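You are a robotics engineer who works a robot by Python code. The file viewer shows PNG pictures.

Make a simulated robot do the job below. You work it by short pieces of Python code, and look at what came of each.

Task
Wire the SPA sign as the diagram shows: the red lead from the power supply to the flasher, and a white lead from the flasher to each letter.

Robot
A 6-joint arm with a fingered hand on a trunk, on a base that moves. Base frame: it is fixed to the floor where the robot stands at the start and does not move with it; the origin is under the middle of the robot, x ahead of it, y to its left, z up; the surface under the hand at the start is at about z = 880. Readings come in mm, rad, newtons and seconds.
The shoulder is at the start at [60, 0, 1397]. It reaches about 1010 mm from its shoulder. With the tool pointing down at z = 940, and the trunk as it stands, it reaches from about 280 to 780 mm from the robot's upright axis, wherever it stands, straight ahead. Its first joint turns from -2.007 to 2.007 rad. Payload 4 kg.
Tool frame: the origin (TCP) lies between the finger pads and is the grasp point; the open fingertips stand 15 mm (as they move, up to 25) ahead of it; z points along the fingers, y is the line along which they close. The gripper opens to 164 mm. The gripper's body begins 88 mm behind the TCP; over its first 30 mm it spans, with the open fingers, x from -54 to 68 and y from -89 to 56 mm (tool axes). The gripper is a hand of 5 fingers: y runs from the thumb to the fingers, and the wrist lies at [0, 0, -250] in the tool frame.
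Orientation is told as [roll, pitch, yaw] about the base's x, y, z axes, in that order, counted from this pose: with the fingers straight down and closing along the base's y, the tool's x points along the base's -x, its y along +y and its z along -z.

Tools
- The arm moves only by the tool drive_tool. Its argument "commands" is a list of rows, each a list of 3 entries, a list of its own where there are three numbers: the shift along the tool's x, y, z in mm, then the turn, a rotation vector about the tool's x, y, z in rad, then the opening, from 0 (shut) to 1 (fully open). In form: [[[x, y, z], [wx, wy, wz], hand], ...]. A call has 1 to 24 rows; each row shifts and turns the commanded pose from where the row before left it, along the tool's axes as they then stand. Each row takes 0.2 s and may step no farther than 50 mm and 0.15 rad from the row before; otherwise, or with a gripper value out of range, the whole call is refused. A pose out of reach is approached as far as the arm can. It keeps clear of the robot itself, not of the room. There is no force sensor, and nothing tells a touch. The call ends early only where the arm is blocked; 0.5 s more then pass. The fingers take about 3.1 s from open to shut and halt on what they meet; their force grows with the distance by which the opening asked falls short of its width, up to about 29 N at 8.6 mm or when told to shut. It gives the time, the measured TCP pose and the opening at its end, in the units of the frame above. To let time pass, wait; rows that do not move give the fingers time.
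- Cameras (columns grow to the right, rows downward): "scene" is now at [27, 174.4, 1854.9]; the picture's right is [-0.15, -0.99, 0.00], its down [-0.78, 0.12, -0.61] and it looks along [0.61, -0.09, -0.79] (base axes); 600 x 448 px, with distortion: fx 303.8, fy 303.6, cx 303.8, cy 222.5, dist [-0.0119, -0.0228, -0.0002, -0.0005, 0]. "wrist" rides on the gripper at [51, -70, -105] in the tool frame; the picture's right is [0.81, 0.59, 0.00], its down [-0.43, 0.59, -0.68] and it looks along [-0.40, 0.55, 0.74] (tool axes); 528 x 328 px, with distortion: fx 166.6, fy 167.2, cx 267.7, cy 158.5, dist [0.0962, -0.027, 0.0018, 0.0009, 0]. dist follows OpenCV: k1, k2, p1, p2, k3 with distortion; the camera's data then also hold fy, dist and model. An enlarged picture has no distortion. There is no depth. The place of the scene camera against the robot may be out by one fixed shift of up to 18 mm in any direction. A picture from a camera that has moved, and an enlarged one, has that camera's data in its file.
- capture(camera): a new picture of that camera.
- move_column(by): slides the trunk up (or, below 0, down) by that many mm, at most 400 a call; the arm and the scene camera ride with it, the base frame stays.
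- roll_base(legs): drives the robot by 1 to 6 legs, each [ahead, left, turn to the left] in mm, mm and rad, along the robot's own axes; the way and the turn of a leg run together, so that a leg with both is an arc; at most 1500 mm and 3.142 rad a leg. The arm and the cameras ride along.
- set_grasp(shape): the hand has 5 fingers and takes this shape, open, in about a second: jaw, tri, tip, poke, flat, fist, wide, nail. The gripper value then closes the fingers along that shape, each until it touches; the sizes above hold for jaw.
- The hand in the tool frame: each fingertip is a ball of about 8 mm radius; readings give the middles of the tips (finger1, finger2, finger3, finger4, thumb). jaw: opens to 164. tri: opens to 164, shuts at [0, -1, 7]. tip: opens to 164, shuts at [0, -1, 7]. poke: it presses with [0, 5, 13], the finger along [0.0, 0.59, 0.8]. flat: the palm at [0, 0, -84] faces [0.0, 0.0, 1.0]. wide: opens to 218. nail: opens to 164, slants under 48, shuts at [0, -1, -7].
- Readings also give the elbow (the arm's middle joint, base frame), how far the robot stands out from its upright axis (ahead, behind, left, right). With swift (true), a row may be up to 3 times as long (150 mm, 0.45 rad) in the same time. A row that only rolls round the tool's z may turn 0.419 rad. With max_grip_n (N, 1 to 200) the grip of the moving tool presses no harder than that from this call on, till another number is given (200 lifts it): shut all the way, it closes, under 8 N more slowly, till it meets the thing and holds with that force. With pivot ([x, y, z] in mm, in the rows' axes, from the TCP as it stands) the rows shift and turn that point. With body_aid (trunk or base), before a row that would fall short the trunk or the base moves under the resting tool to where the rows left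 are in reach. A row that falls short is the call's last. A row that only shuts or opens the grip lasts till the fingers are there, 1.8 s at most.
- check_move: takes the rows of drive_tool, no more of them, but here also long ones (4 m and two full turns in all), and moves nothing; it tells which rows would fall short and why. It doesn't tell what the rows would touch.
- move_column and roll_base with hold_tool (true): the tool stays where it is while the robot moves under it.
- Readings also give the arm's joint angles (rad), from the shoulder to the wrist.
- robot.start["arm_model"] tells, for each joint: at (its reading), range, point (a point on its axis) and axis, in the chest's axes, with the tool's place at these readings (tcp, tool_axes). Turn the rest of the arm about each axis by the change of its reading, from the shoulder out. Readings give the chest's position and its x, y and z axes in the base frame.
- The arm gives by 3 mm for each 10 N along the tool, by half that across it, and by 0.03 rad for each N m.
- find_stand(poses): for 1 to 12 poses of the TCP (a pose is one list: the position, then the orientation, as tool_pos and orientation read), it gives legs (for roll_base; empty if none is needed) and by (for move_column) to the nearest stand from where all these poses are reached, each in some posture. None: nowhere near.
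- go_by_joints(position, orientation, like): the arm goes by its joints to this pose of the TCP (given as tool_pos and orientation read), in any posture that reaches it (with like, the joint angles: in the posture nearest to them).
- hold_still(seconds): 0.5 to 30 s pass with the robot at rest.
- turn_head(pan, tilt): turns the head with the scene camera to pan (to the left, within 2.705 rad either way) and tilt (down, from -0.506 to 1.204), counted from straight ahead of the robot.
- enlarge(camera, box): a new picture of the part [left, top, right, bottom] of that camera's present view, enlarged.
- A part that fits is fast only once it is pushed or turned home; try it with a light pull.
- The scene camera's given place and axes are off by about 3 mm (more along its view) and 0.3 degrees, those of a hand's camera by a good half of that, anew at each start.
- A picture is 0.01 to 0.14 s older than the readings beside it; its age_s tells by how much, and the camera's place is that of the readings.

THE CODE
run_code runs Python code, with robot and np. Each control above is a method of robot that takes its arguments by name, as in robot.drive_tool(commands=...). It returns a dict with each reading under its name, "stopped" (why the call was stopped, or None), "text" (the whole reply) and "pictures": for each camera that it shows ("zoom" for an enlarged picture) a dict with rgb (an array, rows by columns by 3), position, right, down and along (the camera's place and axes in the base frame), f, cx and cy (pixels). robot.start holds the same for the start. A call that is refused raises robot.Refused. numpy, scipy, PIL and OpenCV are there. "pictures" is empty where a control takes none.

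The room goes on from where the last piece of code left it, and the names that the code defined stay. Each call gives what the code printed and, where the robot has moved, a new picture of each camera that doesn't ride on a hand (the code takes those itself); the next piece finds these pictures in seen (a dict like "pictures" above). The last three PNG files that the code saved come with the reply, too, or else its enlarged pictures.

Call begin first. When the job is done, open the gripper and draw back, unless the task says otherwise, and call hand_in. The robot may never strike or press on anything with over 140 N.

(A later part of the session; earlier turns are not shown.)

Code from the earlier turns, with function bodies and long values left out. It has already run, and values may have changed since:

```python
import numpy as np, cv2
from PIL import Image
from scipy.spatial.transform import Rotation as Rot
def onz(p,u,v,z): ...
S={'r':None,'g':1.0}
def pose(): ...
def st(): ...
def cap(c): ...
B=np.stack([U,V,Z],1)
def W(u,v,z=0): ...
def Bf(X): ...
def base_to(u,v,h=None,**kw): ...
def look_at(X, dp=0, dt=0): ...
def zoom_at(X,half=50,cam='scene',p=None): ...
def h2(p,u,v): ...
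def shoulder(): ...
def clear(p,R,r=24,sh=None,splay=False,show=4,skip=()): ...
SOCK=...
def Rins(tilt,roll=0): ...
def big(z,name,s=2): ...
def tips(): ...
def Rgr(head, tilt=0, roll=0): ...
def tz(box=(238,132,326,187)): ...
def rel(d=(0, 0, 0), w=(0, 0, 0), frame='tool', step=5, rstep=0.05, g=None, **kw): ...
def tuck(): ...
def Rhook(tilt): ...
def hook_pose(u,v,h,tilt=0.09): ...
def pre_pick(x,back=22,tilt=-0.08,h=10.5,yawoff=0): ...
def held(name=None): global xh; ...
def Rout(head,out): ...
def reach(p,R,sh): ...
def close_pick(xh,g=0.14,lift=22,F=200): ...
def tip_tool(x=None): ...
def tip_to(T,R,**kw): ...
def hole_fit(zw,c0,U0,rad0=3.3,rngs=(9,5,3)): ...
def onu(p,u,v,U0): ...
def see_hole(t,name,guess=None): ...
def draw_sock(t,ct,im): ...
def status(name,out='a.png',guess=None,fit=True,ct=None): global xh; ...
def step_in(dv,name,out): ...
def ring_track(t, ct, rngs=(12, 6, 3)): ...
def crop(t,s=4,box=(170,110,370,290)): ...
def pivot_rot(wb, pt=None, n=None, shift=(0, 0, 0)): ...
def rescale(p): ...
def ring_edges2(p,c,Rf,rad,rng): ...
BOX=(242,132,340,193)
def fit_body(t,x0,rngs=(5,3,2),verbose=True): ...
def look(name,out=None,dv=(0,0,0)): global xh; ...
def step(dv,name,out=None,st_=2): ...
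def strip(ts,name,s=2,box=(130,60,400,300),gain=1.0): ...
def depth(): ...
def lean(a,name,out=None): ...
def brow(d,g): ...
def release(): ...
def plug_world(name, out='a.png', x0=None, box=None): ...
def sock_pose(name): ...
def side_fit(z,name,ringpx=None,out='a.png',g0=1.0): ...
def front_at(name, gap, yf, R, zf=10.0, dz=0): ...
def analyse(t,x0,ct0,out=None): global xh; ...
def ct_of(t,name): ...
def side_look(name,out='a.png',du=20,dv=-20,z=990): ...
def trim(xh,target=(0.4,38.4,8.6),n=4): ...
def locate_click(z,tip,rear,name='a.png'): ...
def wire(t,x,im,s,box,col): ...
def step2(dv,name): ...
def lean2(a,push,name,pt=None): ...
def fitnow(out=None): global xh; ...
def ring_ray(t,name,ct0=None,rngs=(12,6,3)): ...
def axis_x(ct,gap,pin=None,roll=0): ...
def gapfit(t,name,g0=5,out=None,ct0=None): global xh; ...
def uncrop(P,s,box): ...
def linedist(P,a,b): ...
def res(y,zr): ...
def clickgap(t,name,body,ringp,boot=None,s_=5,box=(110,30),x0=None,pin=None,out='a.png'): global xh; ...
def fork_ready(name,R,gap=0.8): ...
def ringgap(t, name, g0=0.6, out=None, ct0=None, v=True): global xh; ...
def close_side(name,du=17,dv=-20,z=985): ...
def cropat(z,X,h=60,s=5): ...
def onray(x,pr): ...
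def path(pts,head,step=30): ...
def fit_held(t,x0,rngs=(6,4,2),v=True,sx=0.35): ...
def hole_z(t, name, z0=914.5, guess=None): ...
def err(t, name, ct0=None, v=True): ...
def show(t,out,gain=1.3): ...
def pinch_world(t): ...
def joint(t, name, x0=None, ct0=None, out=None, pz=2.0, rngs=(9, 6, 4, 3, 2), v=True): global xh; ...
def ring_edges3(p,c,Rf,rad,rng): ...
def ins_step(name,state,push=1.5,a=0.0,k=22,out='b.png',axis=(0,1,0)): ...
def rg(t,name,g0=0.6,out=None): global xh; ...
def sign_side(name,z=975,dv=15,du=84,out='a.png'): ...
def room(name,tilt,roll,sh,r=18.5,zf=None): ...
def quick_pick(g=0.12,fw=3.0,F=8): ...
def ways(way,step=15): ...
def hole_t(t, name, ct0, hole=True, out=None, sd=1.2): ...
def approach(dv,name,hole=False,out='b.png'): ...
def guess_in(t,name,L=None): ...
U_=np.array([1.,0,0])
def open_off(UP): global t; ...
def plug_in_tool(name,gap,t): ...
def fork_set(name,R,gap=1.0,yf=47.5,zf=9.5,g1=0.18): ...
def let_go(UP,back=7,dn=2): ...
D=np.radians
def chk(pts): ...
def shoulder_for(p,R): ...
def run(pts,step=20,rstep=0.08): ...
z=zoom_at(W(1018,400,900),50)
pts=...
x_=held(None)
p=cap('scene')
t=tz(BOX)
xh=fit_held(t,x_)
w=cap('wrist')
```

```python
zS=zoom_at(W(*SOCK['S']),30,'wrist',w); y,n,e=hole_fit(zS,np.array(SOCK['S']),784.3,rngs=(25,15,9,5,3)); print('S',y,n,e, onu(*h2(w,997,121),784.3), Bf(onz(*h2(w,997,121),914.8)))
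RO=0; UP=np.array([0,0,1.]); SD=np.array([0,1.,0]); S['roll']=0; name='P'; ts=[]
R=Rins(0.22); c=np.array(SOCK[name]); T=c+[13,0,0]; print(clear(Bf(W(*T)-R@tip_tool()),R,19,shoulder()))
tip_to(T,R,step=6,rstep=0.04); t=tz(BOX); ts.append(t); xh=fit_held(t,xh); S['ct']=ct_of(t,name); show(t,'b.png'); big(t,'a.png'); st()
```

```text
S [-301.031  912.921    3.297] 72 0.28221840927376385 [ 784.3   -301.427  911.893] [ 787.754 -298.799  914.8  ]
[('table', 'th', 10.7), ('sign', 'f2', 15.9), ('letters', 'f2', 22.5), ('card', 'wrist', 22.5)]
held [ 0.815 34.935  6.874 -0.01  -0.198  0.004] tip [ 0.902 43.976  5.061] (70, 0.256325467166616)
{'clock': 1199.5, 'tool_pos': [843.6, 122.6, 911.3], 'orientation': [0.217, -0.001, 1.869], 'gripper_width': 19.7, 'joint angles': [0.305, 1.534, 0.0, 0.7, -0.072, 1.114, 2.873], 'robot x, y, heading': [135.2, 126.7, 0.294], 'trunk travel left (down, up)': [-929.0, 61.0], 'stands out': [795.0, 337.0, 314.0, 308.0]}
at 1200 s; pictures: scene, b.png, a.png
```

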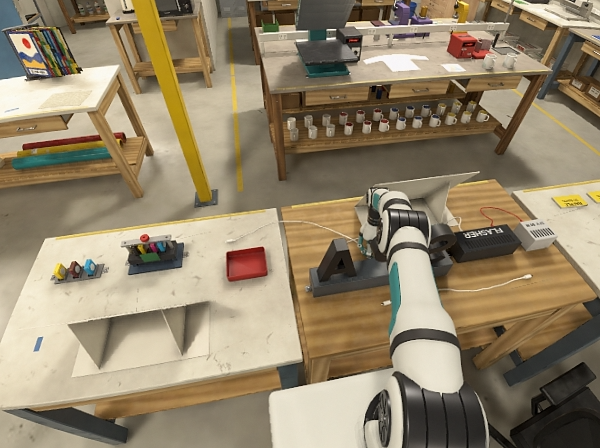

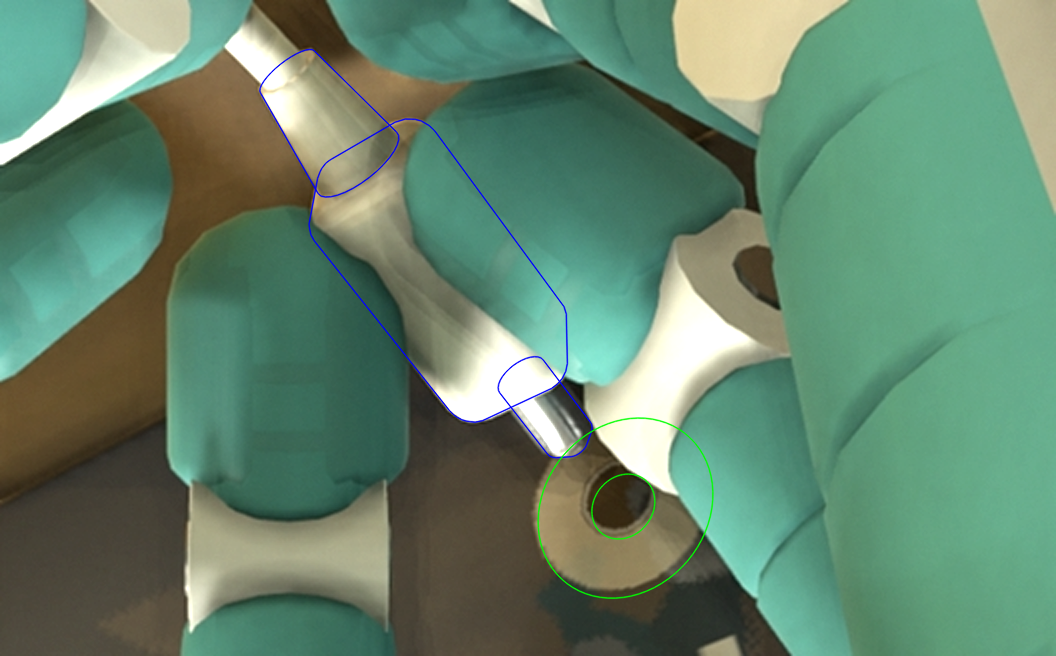

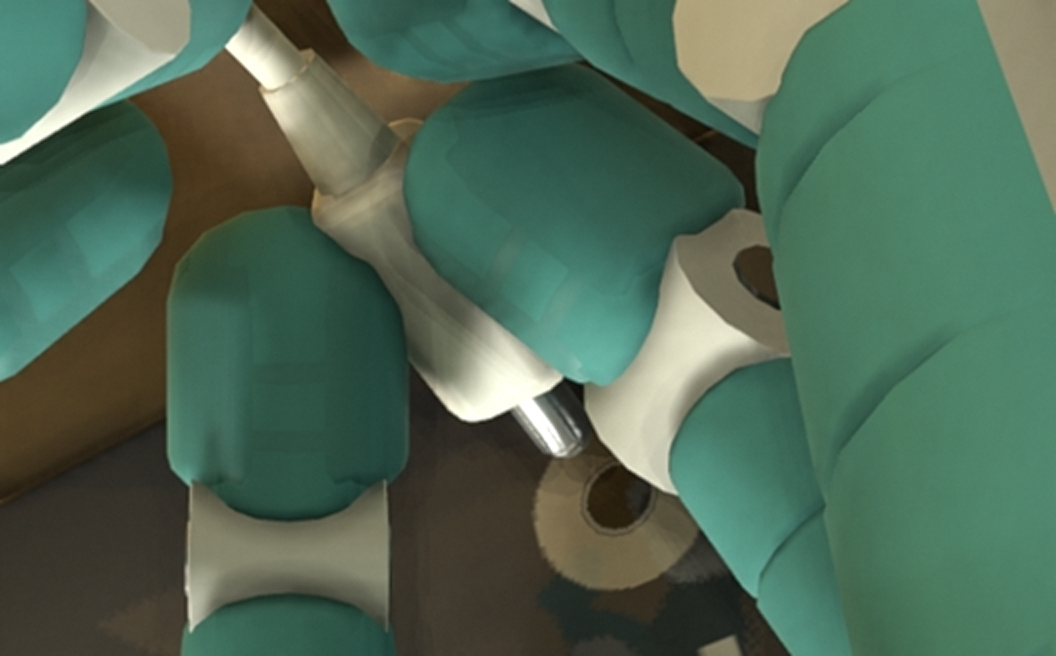

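```python
h,h2_=hole_z(t,name,914.8); d=hole_t(t,name,S['ct'],out='a.png')
t,d=approach([d[0]+6,d[1],d[2]],name,hole=True,out='b.png'); xh=fit_held(t,xh); big(t,'c.png'); tips()
```

```text
hole [-129.83  913.69    3.26] 70 0.23 | at known height [ 786.23 -130.51  914.8 ]
hole-tip [-11.99   1.54  -0.4 ] ct [-0.6 55.6  8. ] ct-cw [ 0.1 -0.8  0.5] 26 67
hole-tip [-7.25  0.35 -0.25] ct [ 0.6 51.   6.8] ct-cw [-1.1  0.3  0.6] 13 34
held [ 0.907 34.882  6.756 -0.013 -0.204  0.007] tip [ 1.022 43.912  4.892] (70, 0.2151087855559828)
w 19.7 tips [[17.1, -5.3, 7.1], [10.2, 15.4, 8.0], [-10.6, 14.2, 7.3], [-17.3, -6.4, 7.2], [0.5, -17.7, 7.3]] tcp [ 836.5 -128.7  910.1]
at 1201 s; pictures: scene, a.png, b.png, c.png
```

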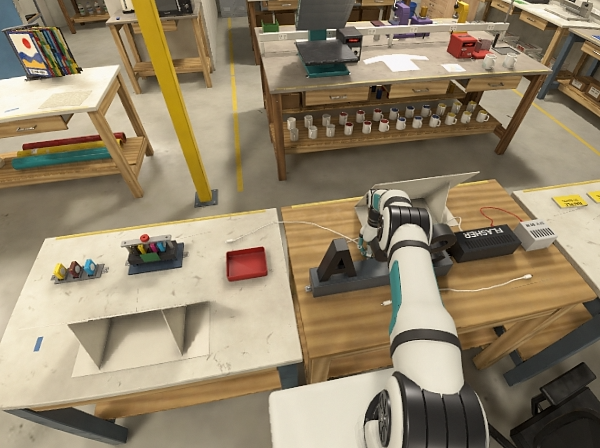

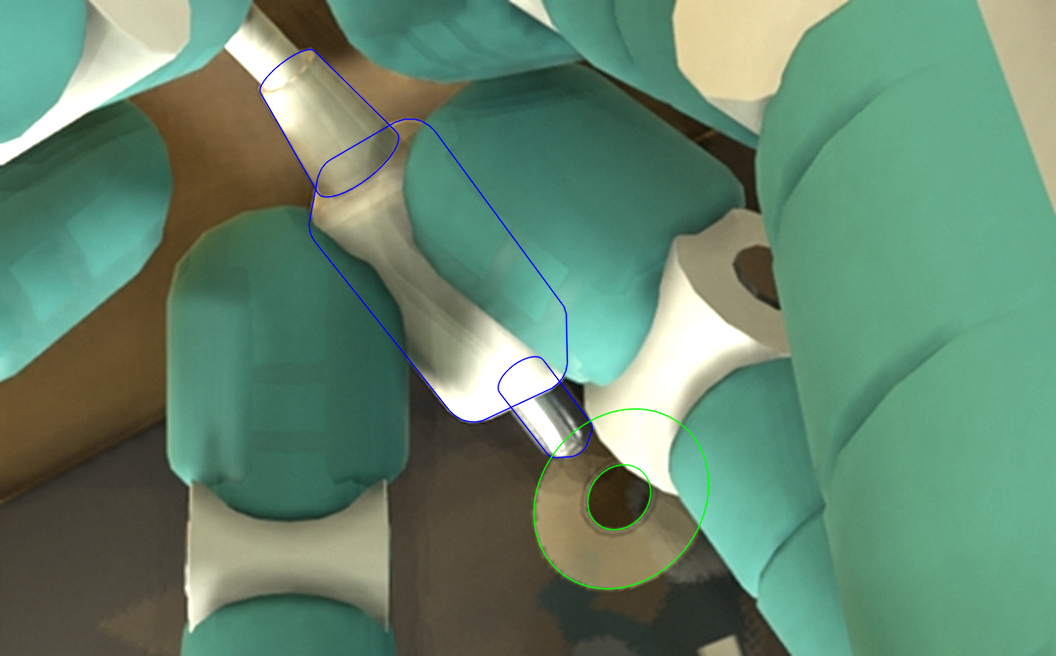

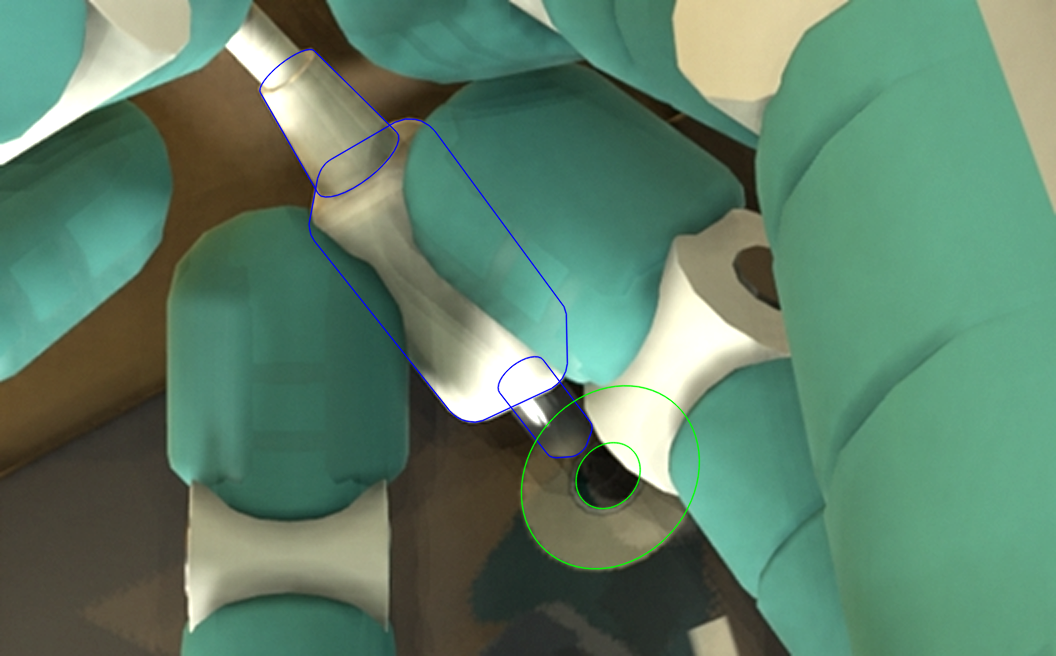

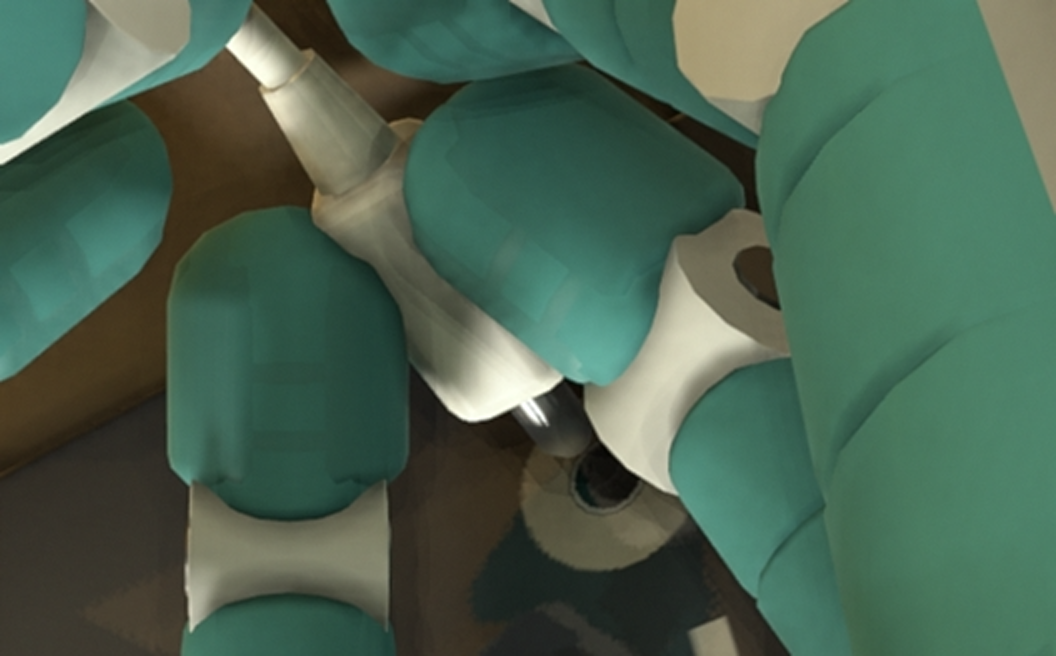

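```python
cs=[Bf(tt['tool'][0]+tt['tool'][1]@c_) for tt,c_ in [(ts[0],np.array([-0.6,55.6,8.])),(ts[1],S['ct'])]]; print(cs); SOCK['P']=tuple(np.mean(cs,0).round(1))
t,d=approach([-3.5,0.3,-0.2],name,hole=True,out='a.png'); tips()
t,d=approach([max(d[0]+0.8,-3.2),np.clip(d[1],-1,1),np.clip(d[2],-1,1)],name,hole=True,out='b.png'); tips()
Image.fromarray(np.hstack([crop(tt,5,(230,170,370,290)) for tt in ts[-2:]])).save('c.png')
```

```text
[array([ 785.017, -130.125,  914.083]), array([ 783.932, -128.95 ,  914.281])]
hole-tip [-4.52  0.79 -0.41] ct [ 0.2 48.2  6.2] ct-cw [-0.4  1.   0.2] 11 47
w 19.5 tips [[17.1, -5.3, 7.1], [11.4, 15.0, 6.5], [-10.6, 14.2, 7.3], [-17.3, -6.4, 7.2], [0.5, -17.7, 7.3]] tcp [ 832.2 -128.   909.9]
hole-tip [-1.72  0.5  -0.47] ct [ 0.5 45.5  5.7] ct-cw [0.3 0.2 0.1] 5 41
w 19.4 tips [[17.1, -5.3, 7.1], [11.5, 14.1, 5.7], [-9.8, 13.8, 7.1], [-17.3, -6.4, 7.2], [0.5, -17.7, 7.3]] tcp [ 830.7 -129.3  909.2]
at 1202 s; pictures: scene, a.png, b.png, c.png
```

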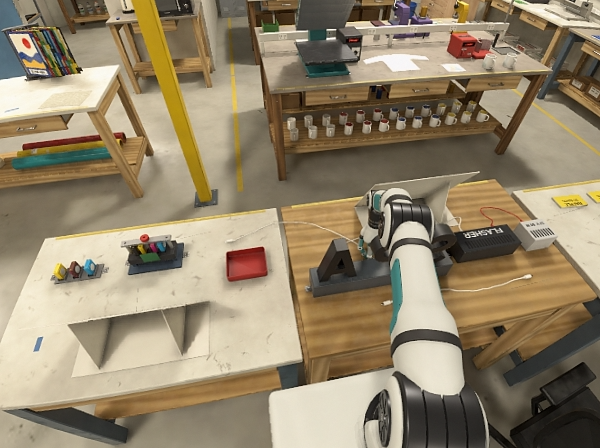

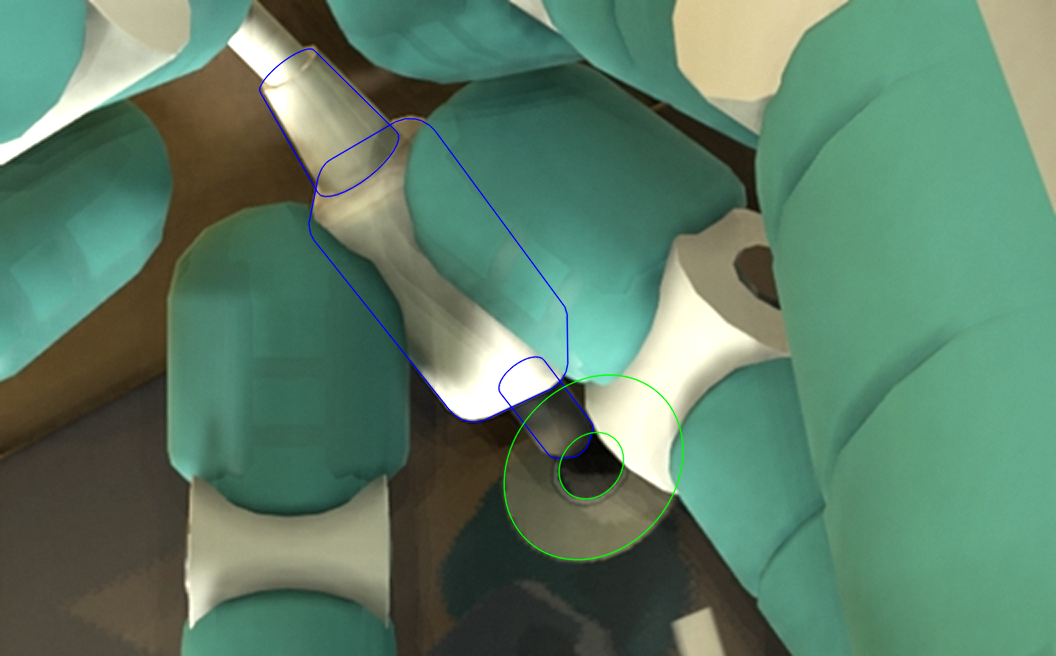

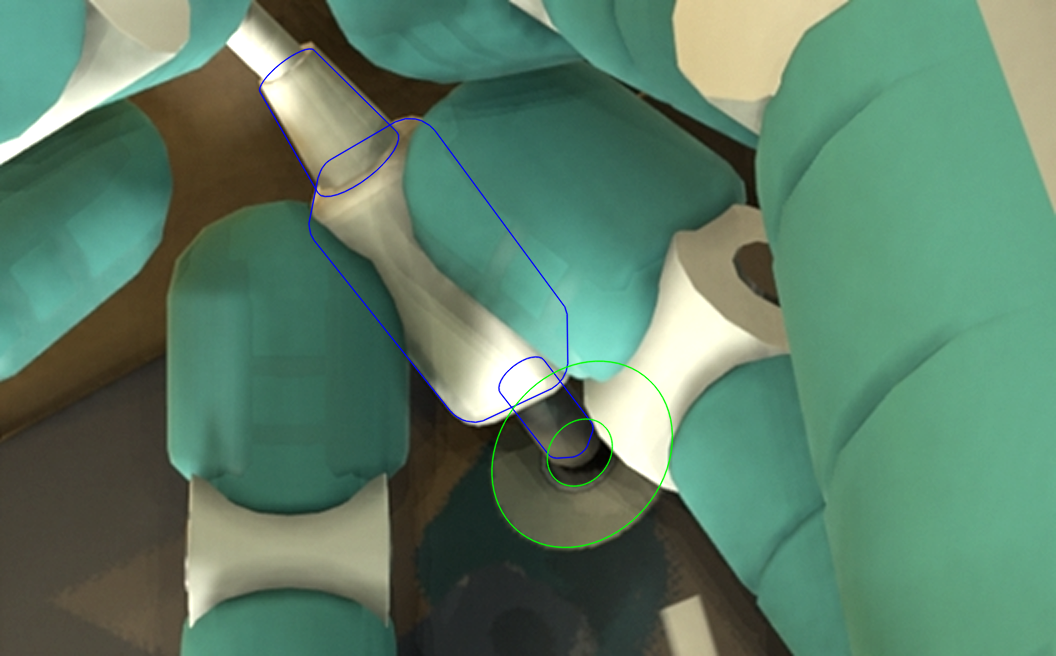

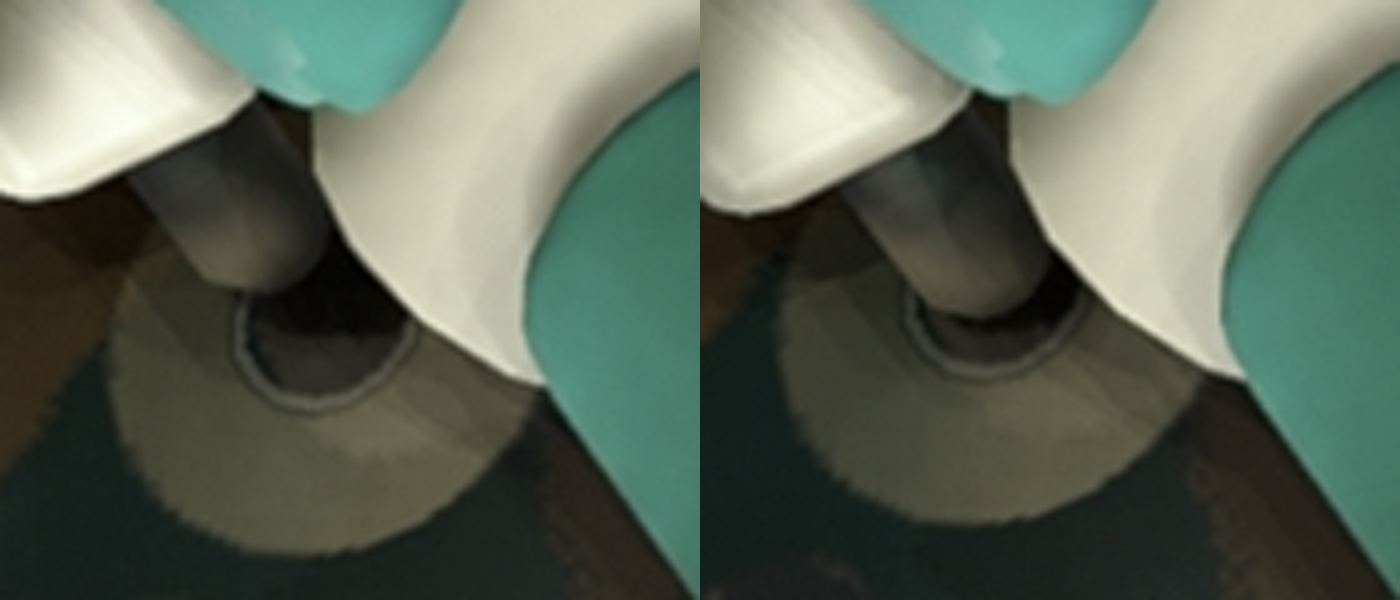

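```python
xh=fit_held(t,xh)
t,d=approach([-1.6,0,0],name,hole=False,out=None); xh=fit_held(t,xh); tips()
for i in range(3):
    rel(UP*2-U_*0.7,frame='bench',step=2.5); t=tz(BOX); ts.append(t); tips()
Image.fromarray(np.vstack([np.hstack([crop(tt,4,(200,140,370,290)) for tt in ts[-4:-2]]),np.hstack([crop(tt,4,(200,140,370,290)) for tt in ts[-2:]])])).save('c.png')
x0,ct0=guess_in(t,name); stt=joint(t,name,x0=x0,ct0=ct0,out='b.png')
```

```text
held [ 1.449 34.433  5.443 -0.035 -0.285 -0.018] tip [ 1.76  43.276  2.848] (71, 0.197616198491943)
hole-tip [-2.34 -1.5  -1.54] ct [ 3.3 45.2  4.9] ct-cw [ 1.3  1.1 -0.4] 5 0
held [ 1.89  33.243  5.295 -0.037 -0.27  -0.043] tip [ 2.221 42.124  2.834] (70, 0.22516714514055683)
w 19.5 tips [[17.1, -5.3, 7.1], [11.0, 13.2, 6.0], [-9.8, 13.7, 6.3], [-17.3, -6.4, 7.2], [0.5, -17.7, 7.3]] tcp [ 829.  -127.7  910. ]
w 19.5 tips [[17.1, -5.3, 7.1], [11.0, 13.2, 6.0], [-9.6, 13.5, 5.6], [-17.3, -6.4, 7.2], [0.5, -17.7, 7.3]] tcp [ 829.7 -126.6  911.9]
w 19.5 tips [[17.1, -5.3, 7.1], [11.0, 13.2, 6.0], [-9.6, 13.5, 5.6], [-17.3, -6.4, 7.2], [0.5, -17.7, 7.3]] tcp [ 829.6 -128.4  913.7]
w 19.6 tips [[17.1, -5.3, 7.1], [10.7, 11.4, 6.3], [-9.6, 13.5, 5.6], [-17.3, -6.4, 7.2], [0.5, -17.7, 7.3]] tcp [ 828.6 -129.1  915.5]
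gap 7.71 up 0.331 side -0.056 | xh [ 2.04 32.71  8.29 -0.06 -0.13 -0.  ] ct [ 2.4 40.4  7.5] ct-cw [ 1.  -2.1 -1. ] {'body': 21, 'boot': 28} 6 tilt 0.202
at 1205 s; pictures: scene, c.png, b.png
```

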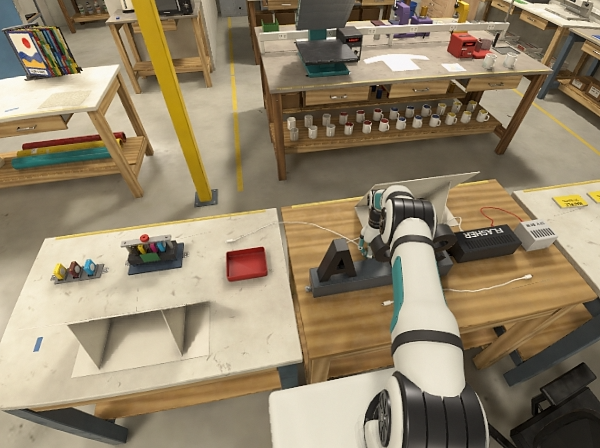

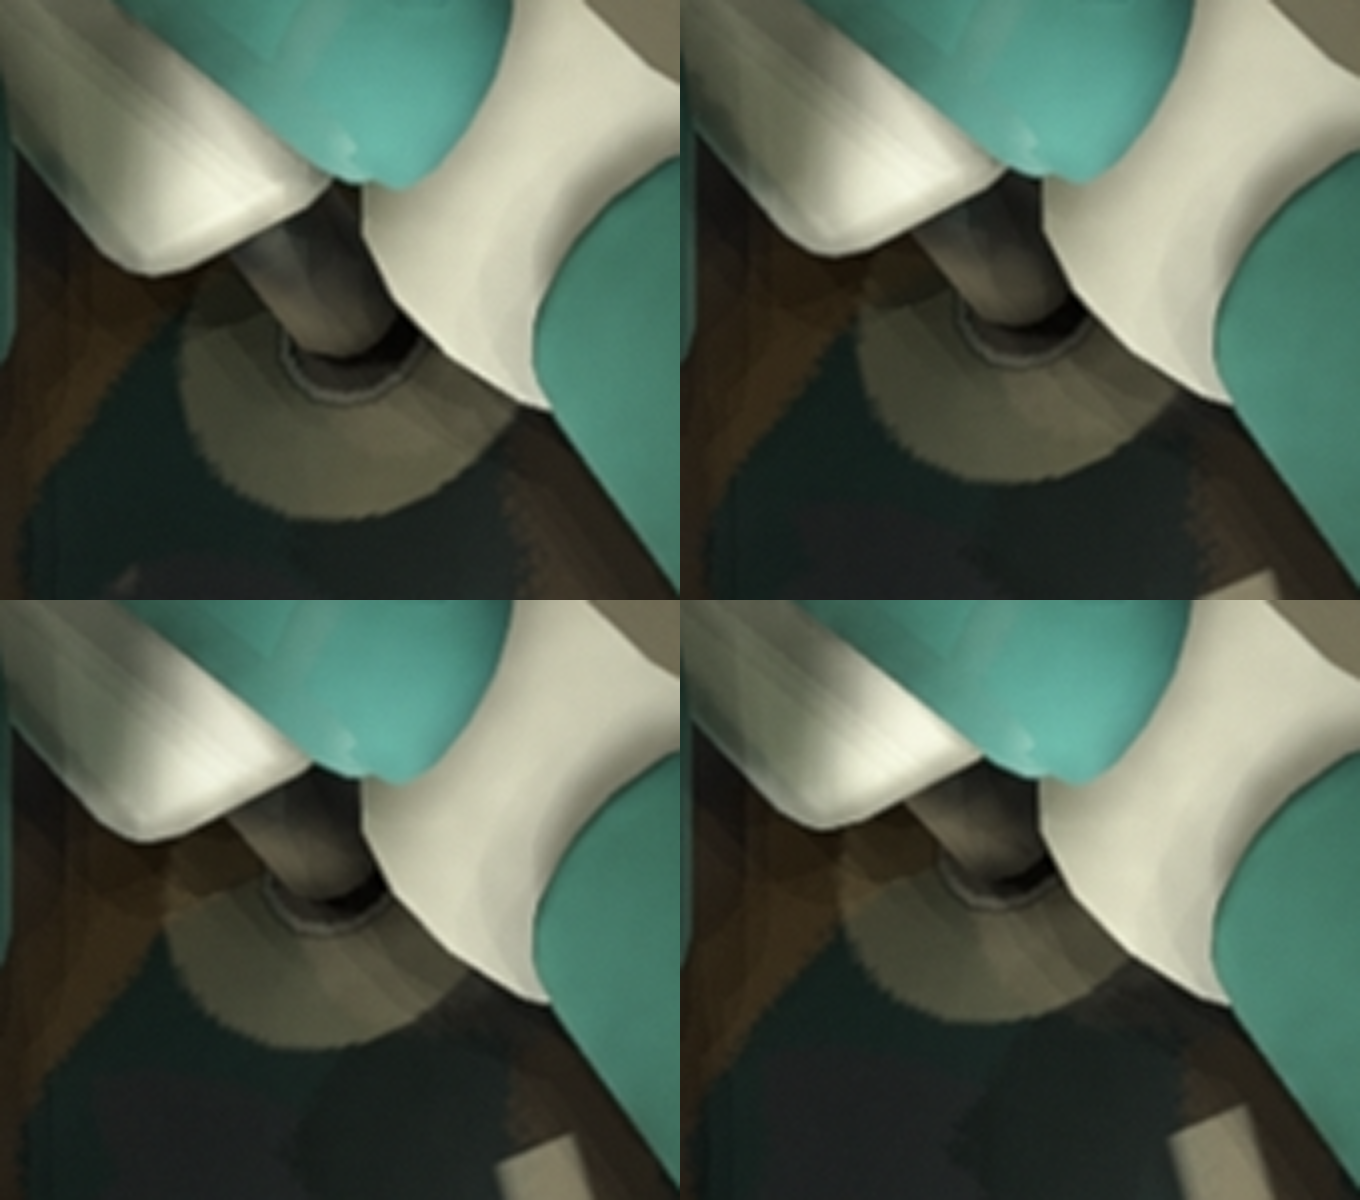

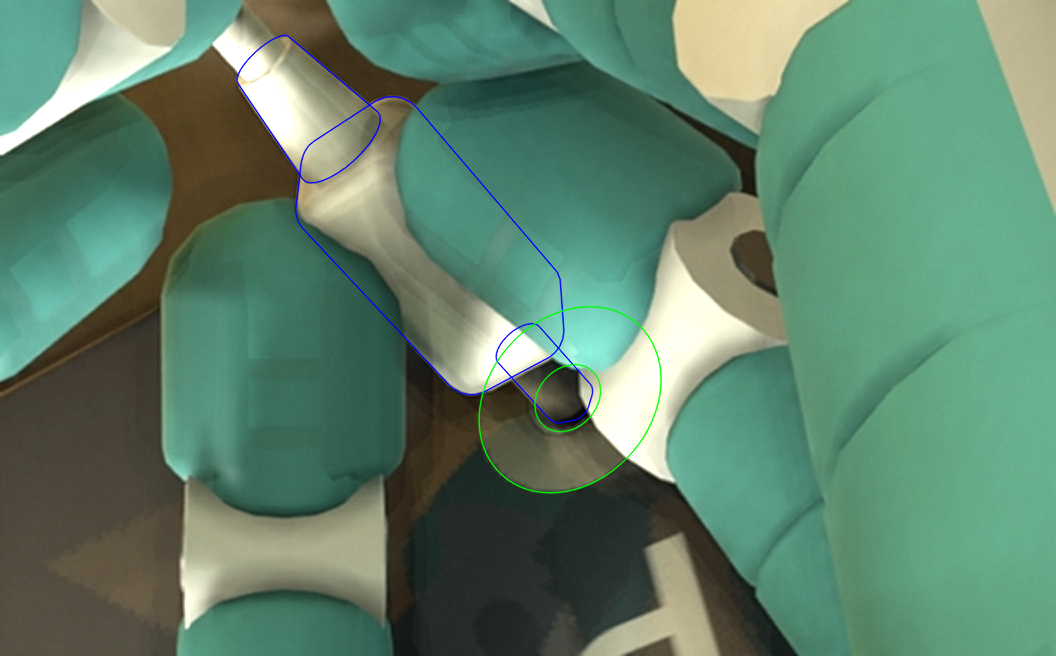

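```python
for i in range(3):
    stt=ins_step(name,stt,0.6,0,axis=SD); tips()
Image.fromarray(np.hstack([crop(tt,3,(160,90,340,270)) for tt in ts[-3:]])).save('c.png')
```

```text
gap 7.22 up 0.267 side -0.058 | xh [ 1.83 32.75 10.08 -0.06 -0.07  0.01] ct [ 2.3 40.   9.9] ct-cw [ 1.4 -1.4 -1.4] {'body': 22, 'boot': 25} 8 tilt 0.204
w 19.5 tips [[17.1, -5.3, 7.1], [11.4, 13.2, 6.7], [-10.6, 13.8, 5.1], [-17.3, -6.4, 7.2], [0.5, -17.7, 7.3]] tcp [ 828.9 -129.3  918.1]
gap 6.53 up 0.223 side -0.032 | xh [ 1.03 33.17 11.81 -0.04 -0.02  0.06] ct [ 1.2 39.7 12. ] ct-cw [ 0.9 -2.  -2.1] {'body': 22, 'boot': 25} 10 tilt 0.2
w 19.1 tips [[17.1, -5.3, 7.1], [11.4, 13.2, 6.7], [-10.6, 13.8, 5.1], [-17.3, -6.4, 7.2], [0.5, -17.7, 7.3]] tcp [ 829.1 -128.5  919.7]
gap 5.46 up 0.167 side 0.003 | xh [ 0.5  33.04 13.04 -0.    0.03  0.06] ct [ 0.3 38.5 13.4] ct-cw [ 1.5 -1.9 -1. ] {'body': 24, 'boot': 23} 11 tilt 0.2
w 19.8 tips [[17.1, -5.3, 7.1], [11.0, 13.9, 6.9], [-10.2, 14.7, 7.0], [-17.3, -6.4, 7.2], [0.4, -18.1, 5.9]] tcp [ 827.8 -130.3  921.8]
at 1207 s; pictures: scene, b.png, c.png
```

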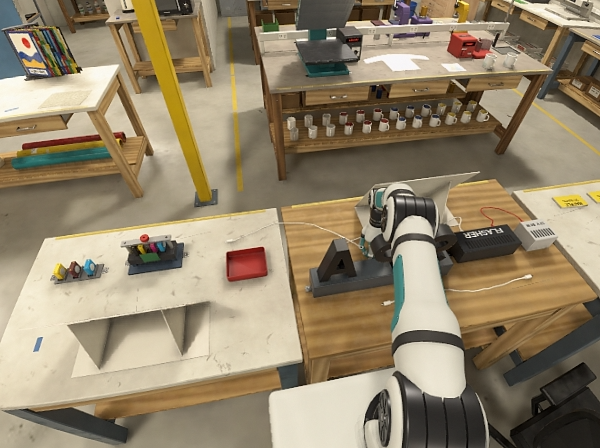

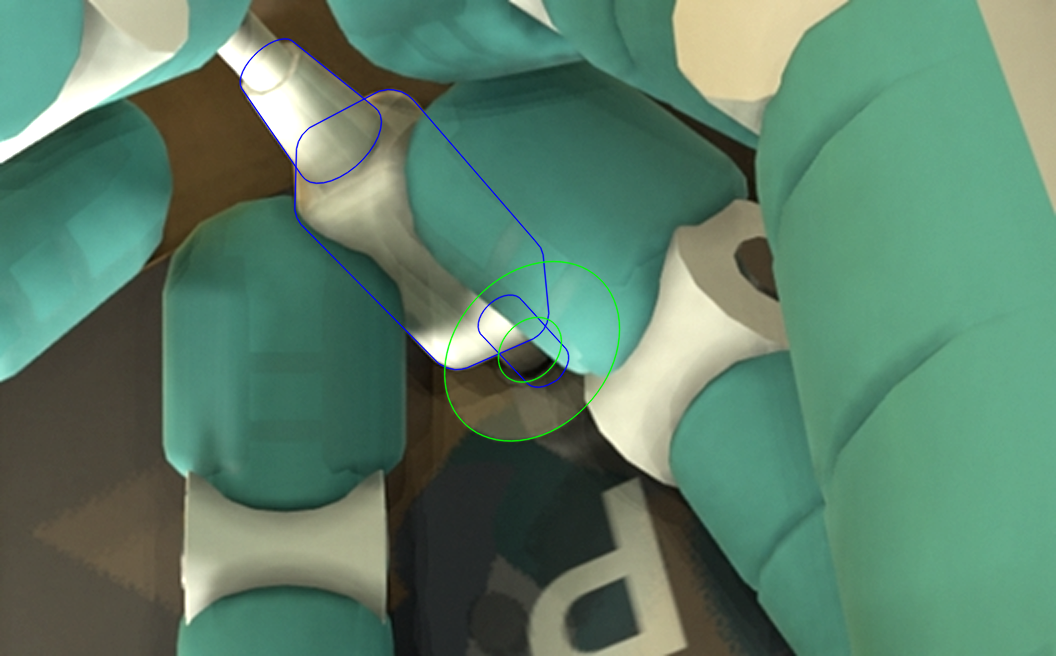

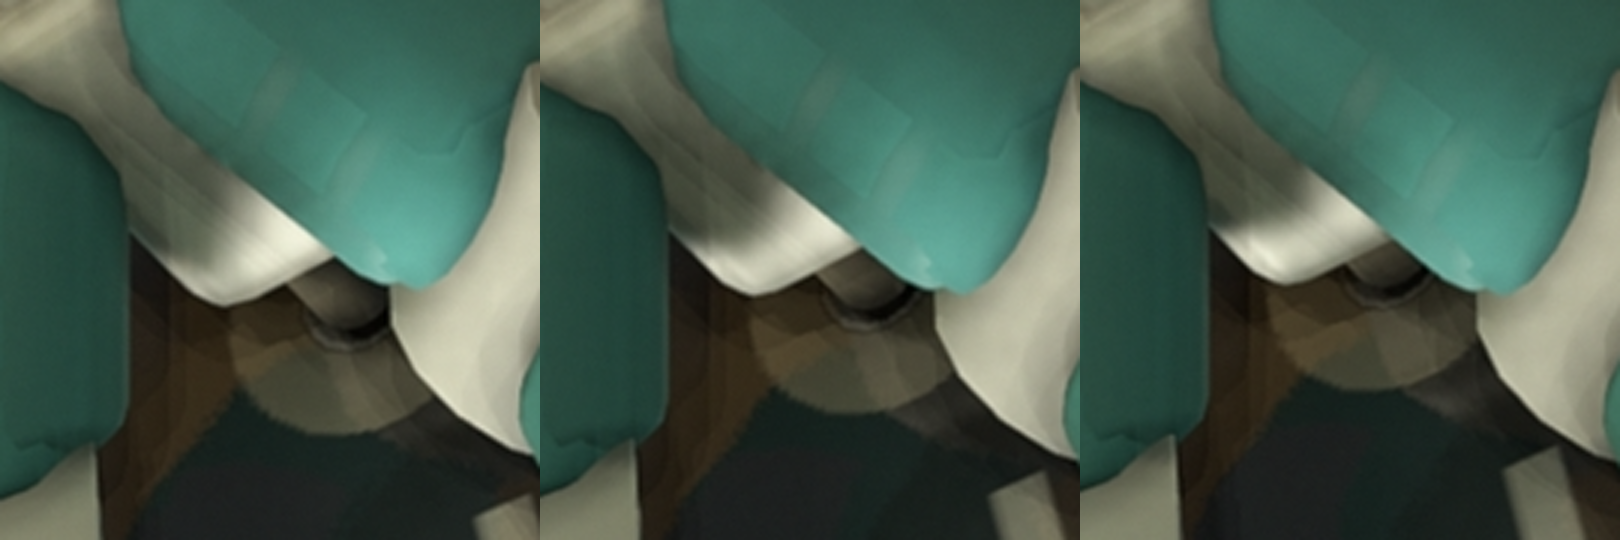

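```python
PINCH=np.array([0.6,17.5,12.5])
for a in (0,0.03):
    stt=ins_step(name,stt,1.0,a,axis=SD); tips()
Image.fromarray(np.hstack([crop(tt,3,(160,90,340,270)) for tt in ts[-3:]])).save('c.png'); print(clear(Bf(pose()[0]),pose()[1],18,shoulder()))
```

```text
gap 4.04 up 0.113 side 0.006 | xh [ 0.34 32.87 14.24  0.01  0.09  0.07] ct [ 0.1 36.9 14.8] ct-cw [-0.1 -1.9 -1.8] {'body': 24, 'boot': 22} 12 tilt 0.199
w 19.9 tips [[17.1, -5.3, 7.1], [11.0, 13.9, 6.9], [-10.8, 14.7, 5.7], [-17.3, -6.4, 7.2], [0.4, -18.1, 5.9]] tcp [ 827.  -129.8  922.7]
gap 1.46 up 0.06 side 0.003 | xh [-0.08 33.59 16.12  0.    0.18  0.06] ct [-0.3 35.  16.7] ct-cw [ 0.9 -1.2 -2.2] {'body': 23, 'boot': 19} 9 tilt 0.234
w 19.7 tips [[17.1, -5.3, 7.1], [10.9, 15.8, 7.2], [-10.9, 15.3, 6.7], [-17.3, -6.4, 7.2], [-0.3, -16.8, 5.9]] tcp [ 825.3 -130.1  924.3]
[('sign', 'f3', 4.3), ('letters', 'f3', 7.9), ('table', 'th', 24.7), ('card', 'wrist', 36.2)]
at 1209 s; pictures: scene, b.png, c.png
```

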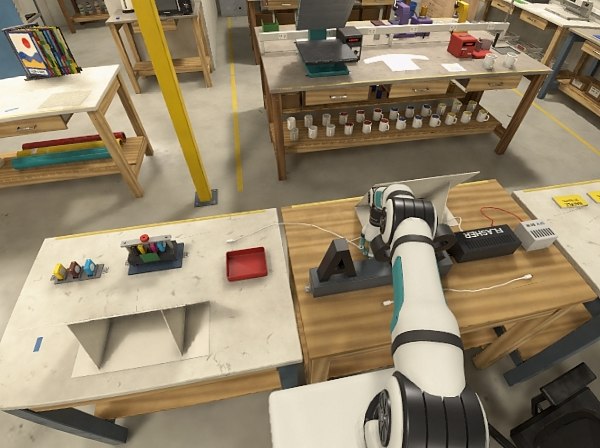

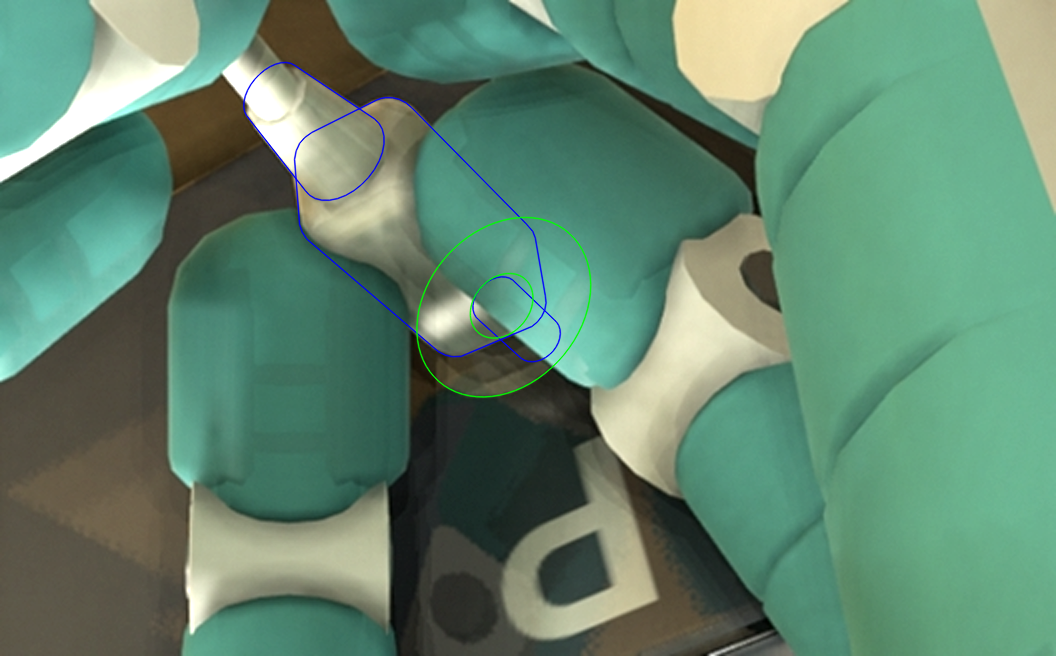

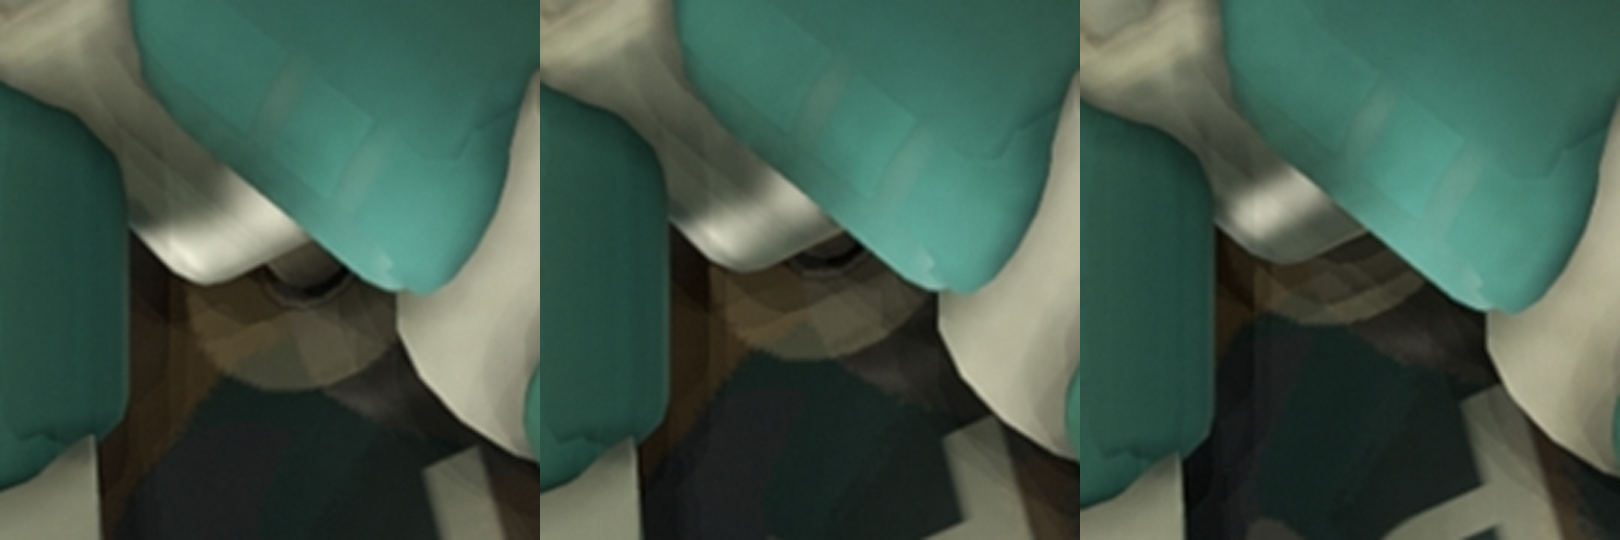

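```python
for a in (0.0,0.02):
    stt=ins_step(name,stt,1.4,a,axis=SD); tips()
Image.fromarray(np.hstack([crop(tt,3,(160,90,340,270)) for tt in ts[-3:]])).save('c.png'); print(clear(Bf(pose()[0]),pose()[1],18,shoulder()))
```

```text
gap 1.44 up 0.022 side -0.004 | xh [-0.06 32.92 16.82 -0.    0.21  0.05] ct [-0.1 34.2 17.6] ct-cw [ 0.9 -2.1 -2.1] {'body': 24, 'boot': 19} 10 tilt 0.233
w 19.0 tips [[17.1, -5.3, 7.1], [10.3, 15.2, 6.8], [-10.9, 15.3, 6.7], [-17.3, -6.4, 7.2], [0.2, -17.1, 5.4]] tcp [ 824.8 -129.8  925. ]
gap 1.02 up 0.02 side -0.001 | xh [-0.03 32.02 17.18  0.    0.23  0.06] ct [-0.2 32.9 17.9] ct-cw [ 1.2 -2.2 -2.1] {'body': 24, 'boot': 18} 8 tilt 0.251
w 19.7 tips [[17.1, -5.3, 7.1], [10.3, 15.2, 6.8], [-11.5, 14.8, 6.8], [-17.3, -6.4, 7.2], [0.4, -18.3, 6.3]] tcp [ 824.6 -130.3  925.3]
[('sign', 'f3', 3.9), ('letters', 'f3', 7.7), ('table', 'th', 25.5), ('card', 'wrist', 34.0)]
at 1210 s; pictures: scene, b.png, c.png
```

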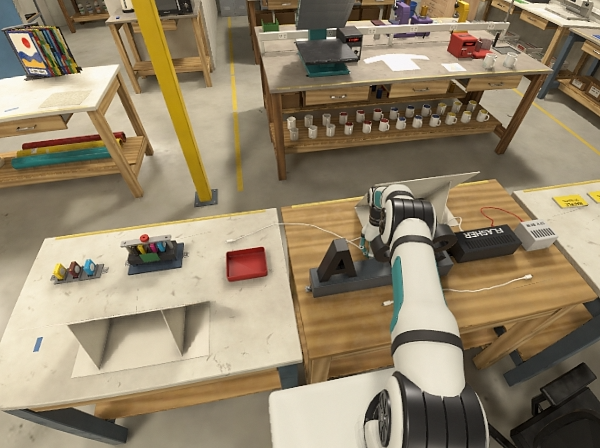

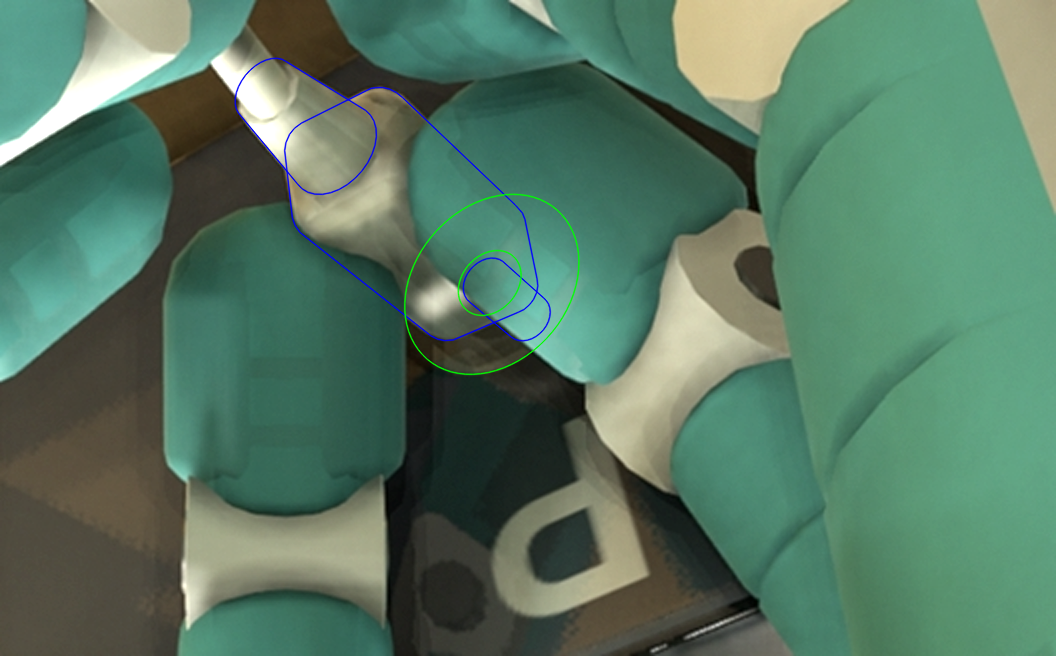

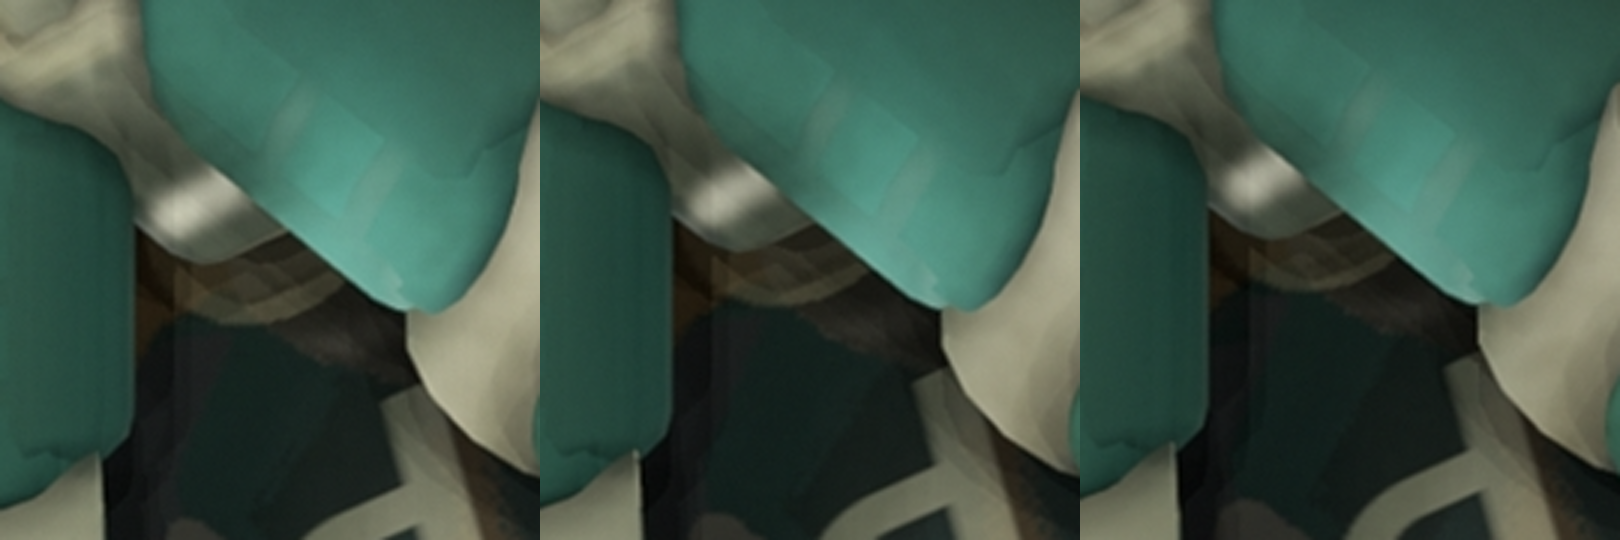

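```python
open_off(UP); y=rg(t,name,1.0,'b.png'); big(t,'a.png')
```

```text
w 29.8 tips [[20.8, -6.4, 7.5], [9.8, 19.1, 6.0], [-11.3, 16.5, 5.8], [-20.9, -5.8, 7.0], [-0.3, -25.7, 7.0]] tcp [ 827.  -130.9  925.3]
w 38.0 tips [[23.9, -7.9, 6.0], [11.2, 21.8, 4.7], [-11.0, 22.6, 5.0], [-23.5, -8.4, 7.5], [0.1, -28.0, 7.1]] tcp [ 830.  -129.5  924.3]
w 43.4 tips [[26.5, -8.7, 7.2], [11.2, 25.2, 4.9], [-10.9, 25.1, 5.0], [-26.4, -7.9, 6.7], [0.7, -30.2, 6.2]] tcp [ 831.1 -130.2  924.9]
w 40.1 tips [[26.5, -8.7, 7.2], [16.0, 23.0, 6.4], [-14.4, 24.0, 6.5], [-26.4, -8.9, 6.5], [0.6, -28.4, 6.6]] tcp [ 841.5 -130.7  948.8]
gap 0.49 ct [-1.1 43.6 46.3] ang [-0.026  0.024  0.105] 54 15 tilt 0.26 tcp [ 841.1 -130.5  948.2] f2f3 [[16.0, 23.0, 6.4], [-14.4, 24.0, 6.5]]
at 1214 s; pictures: scene, b.png, a.png
```

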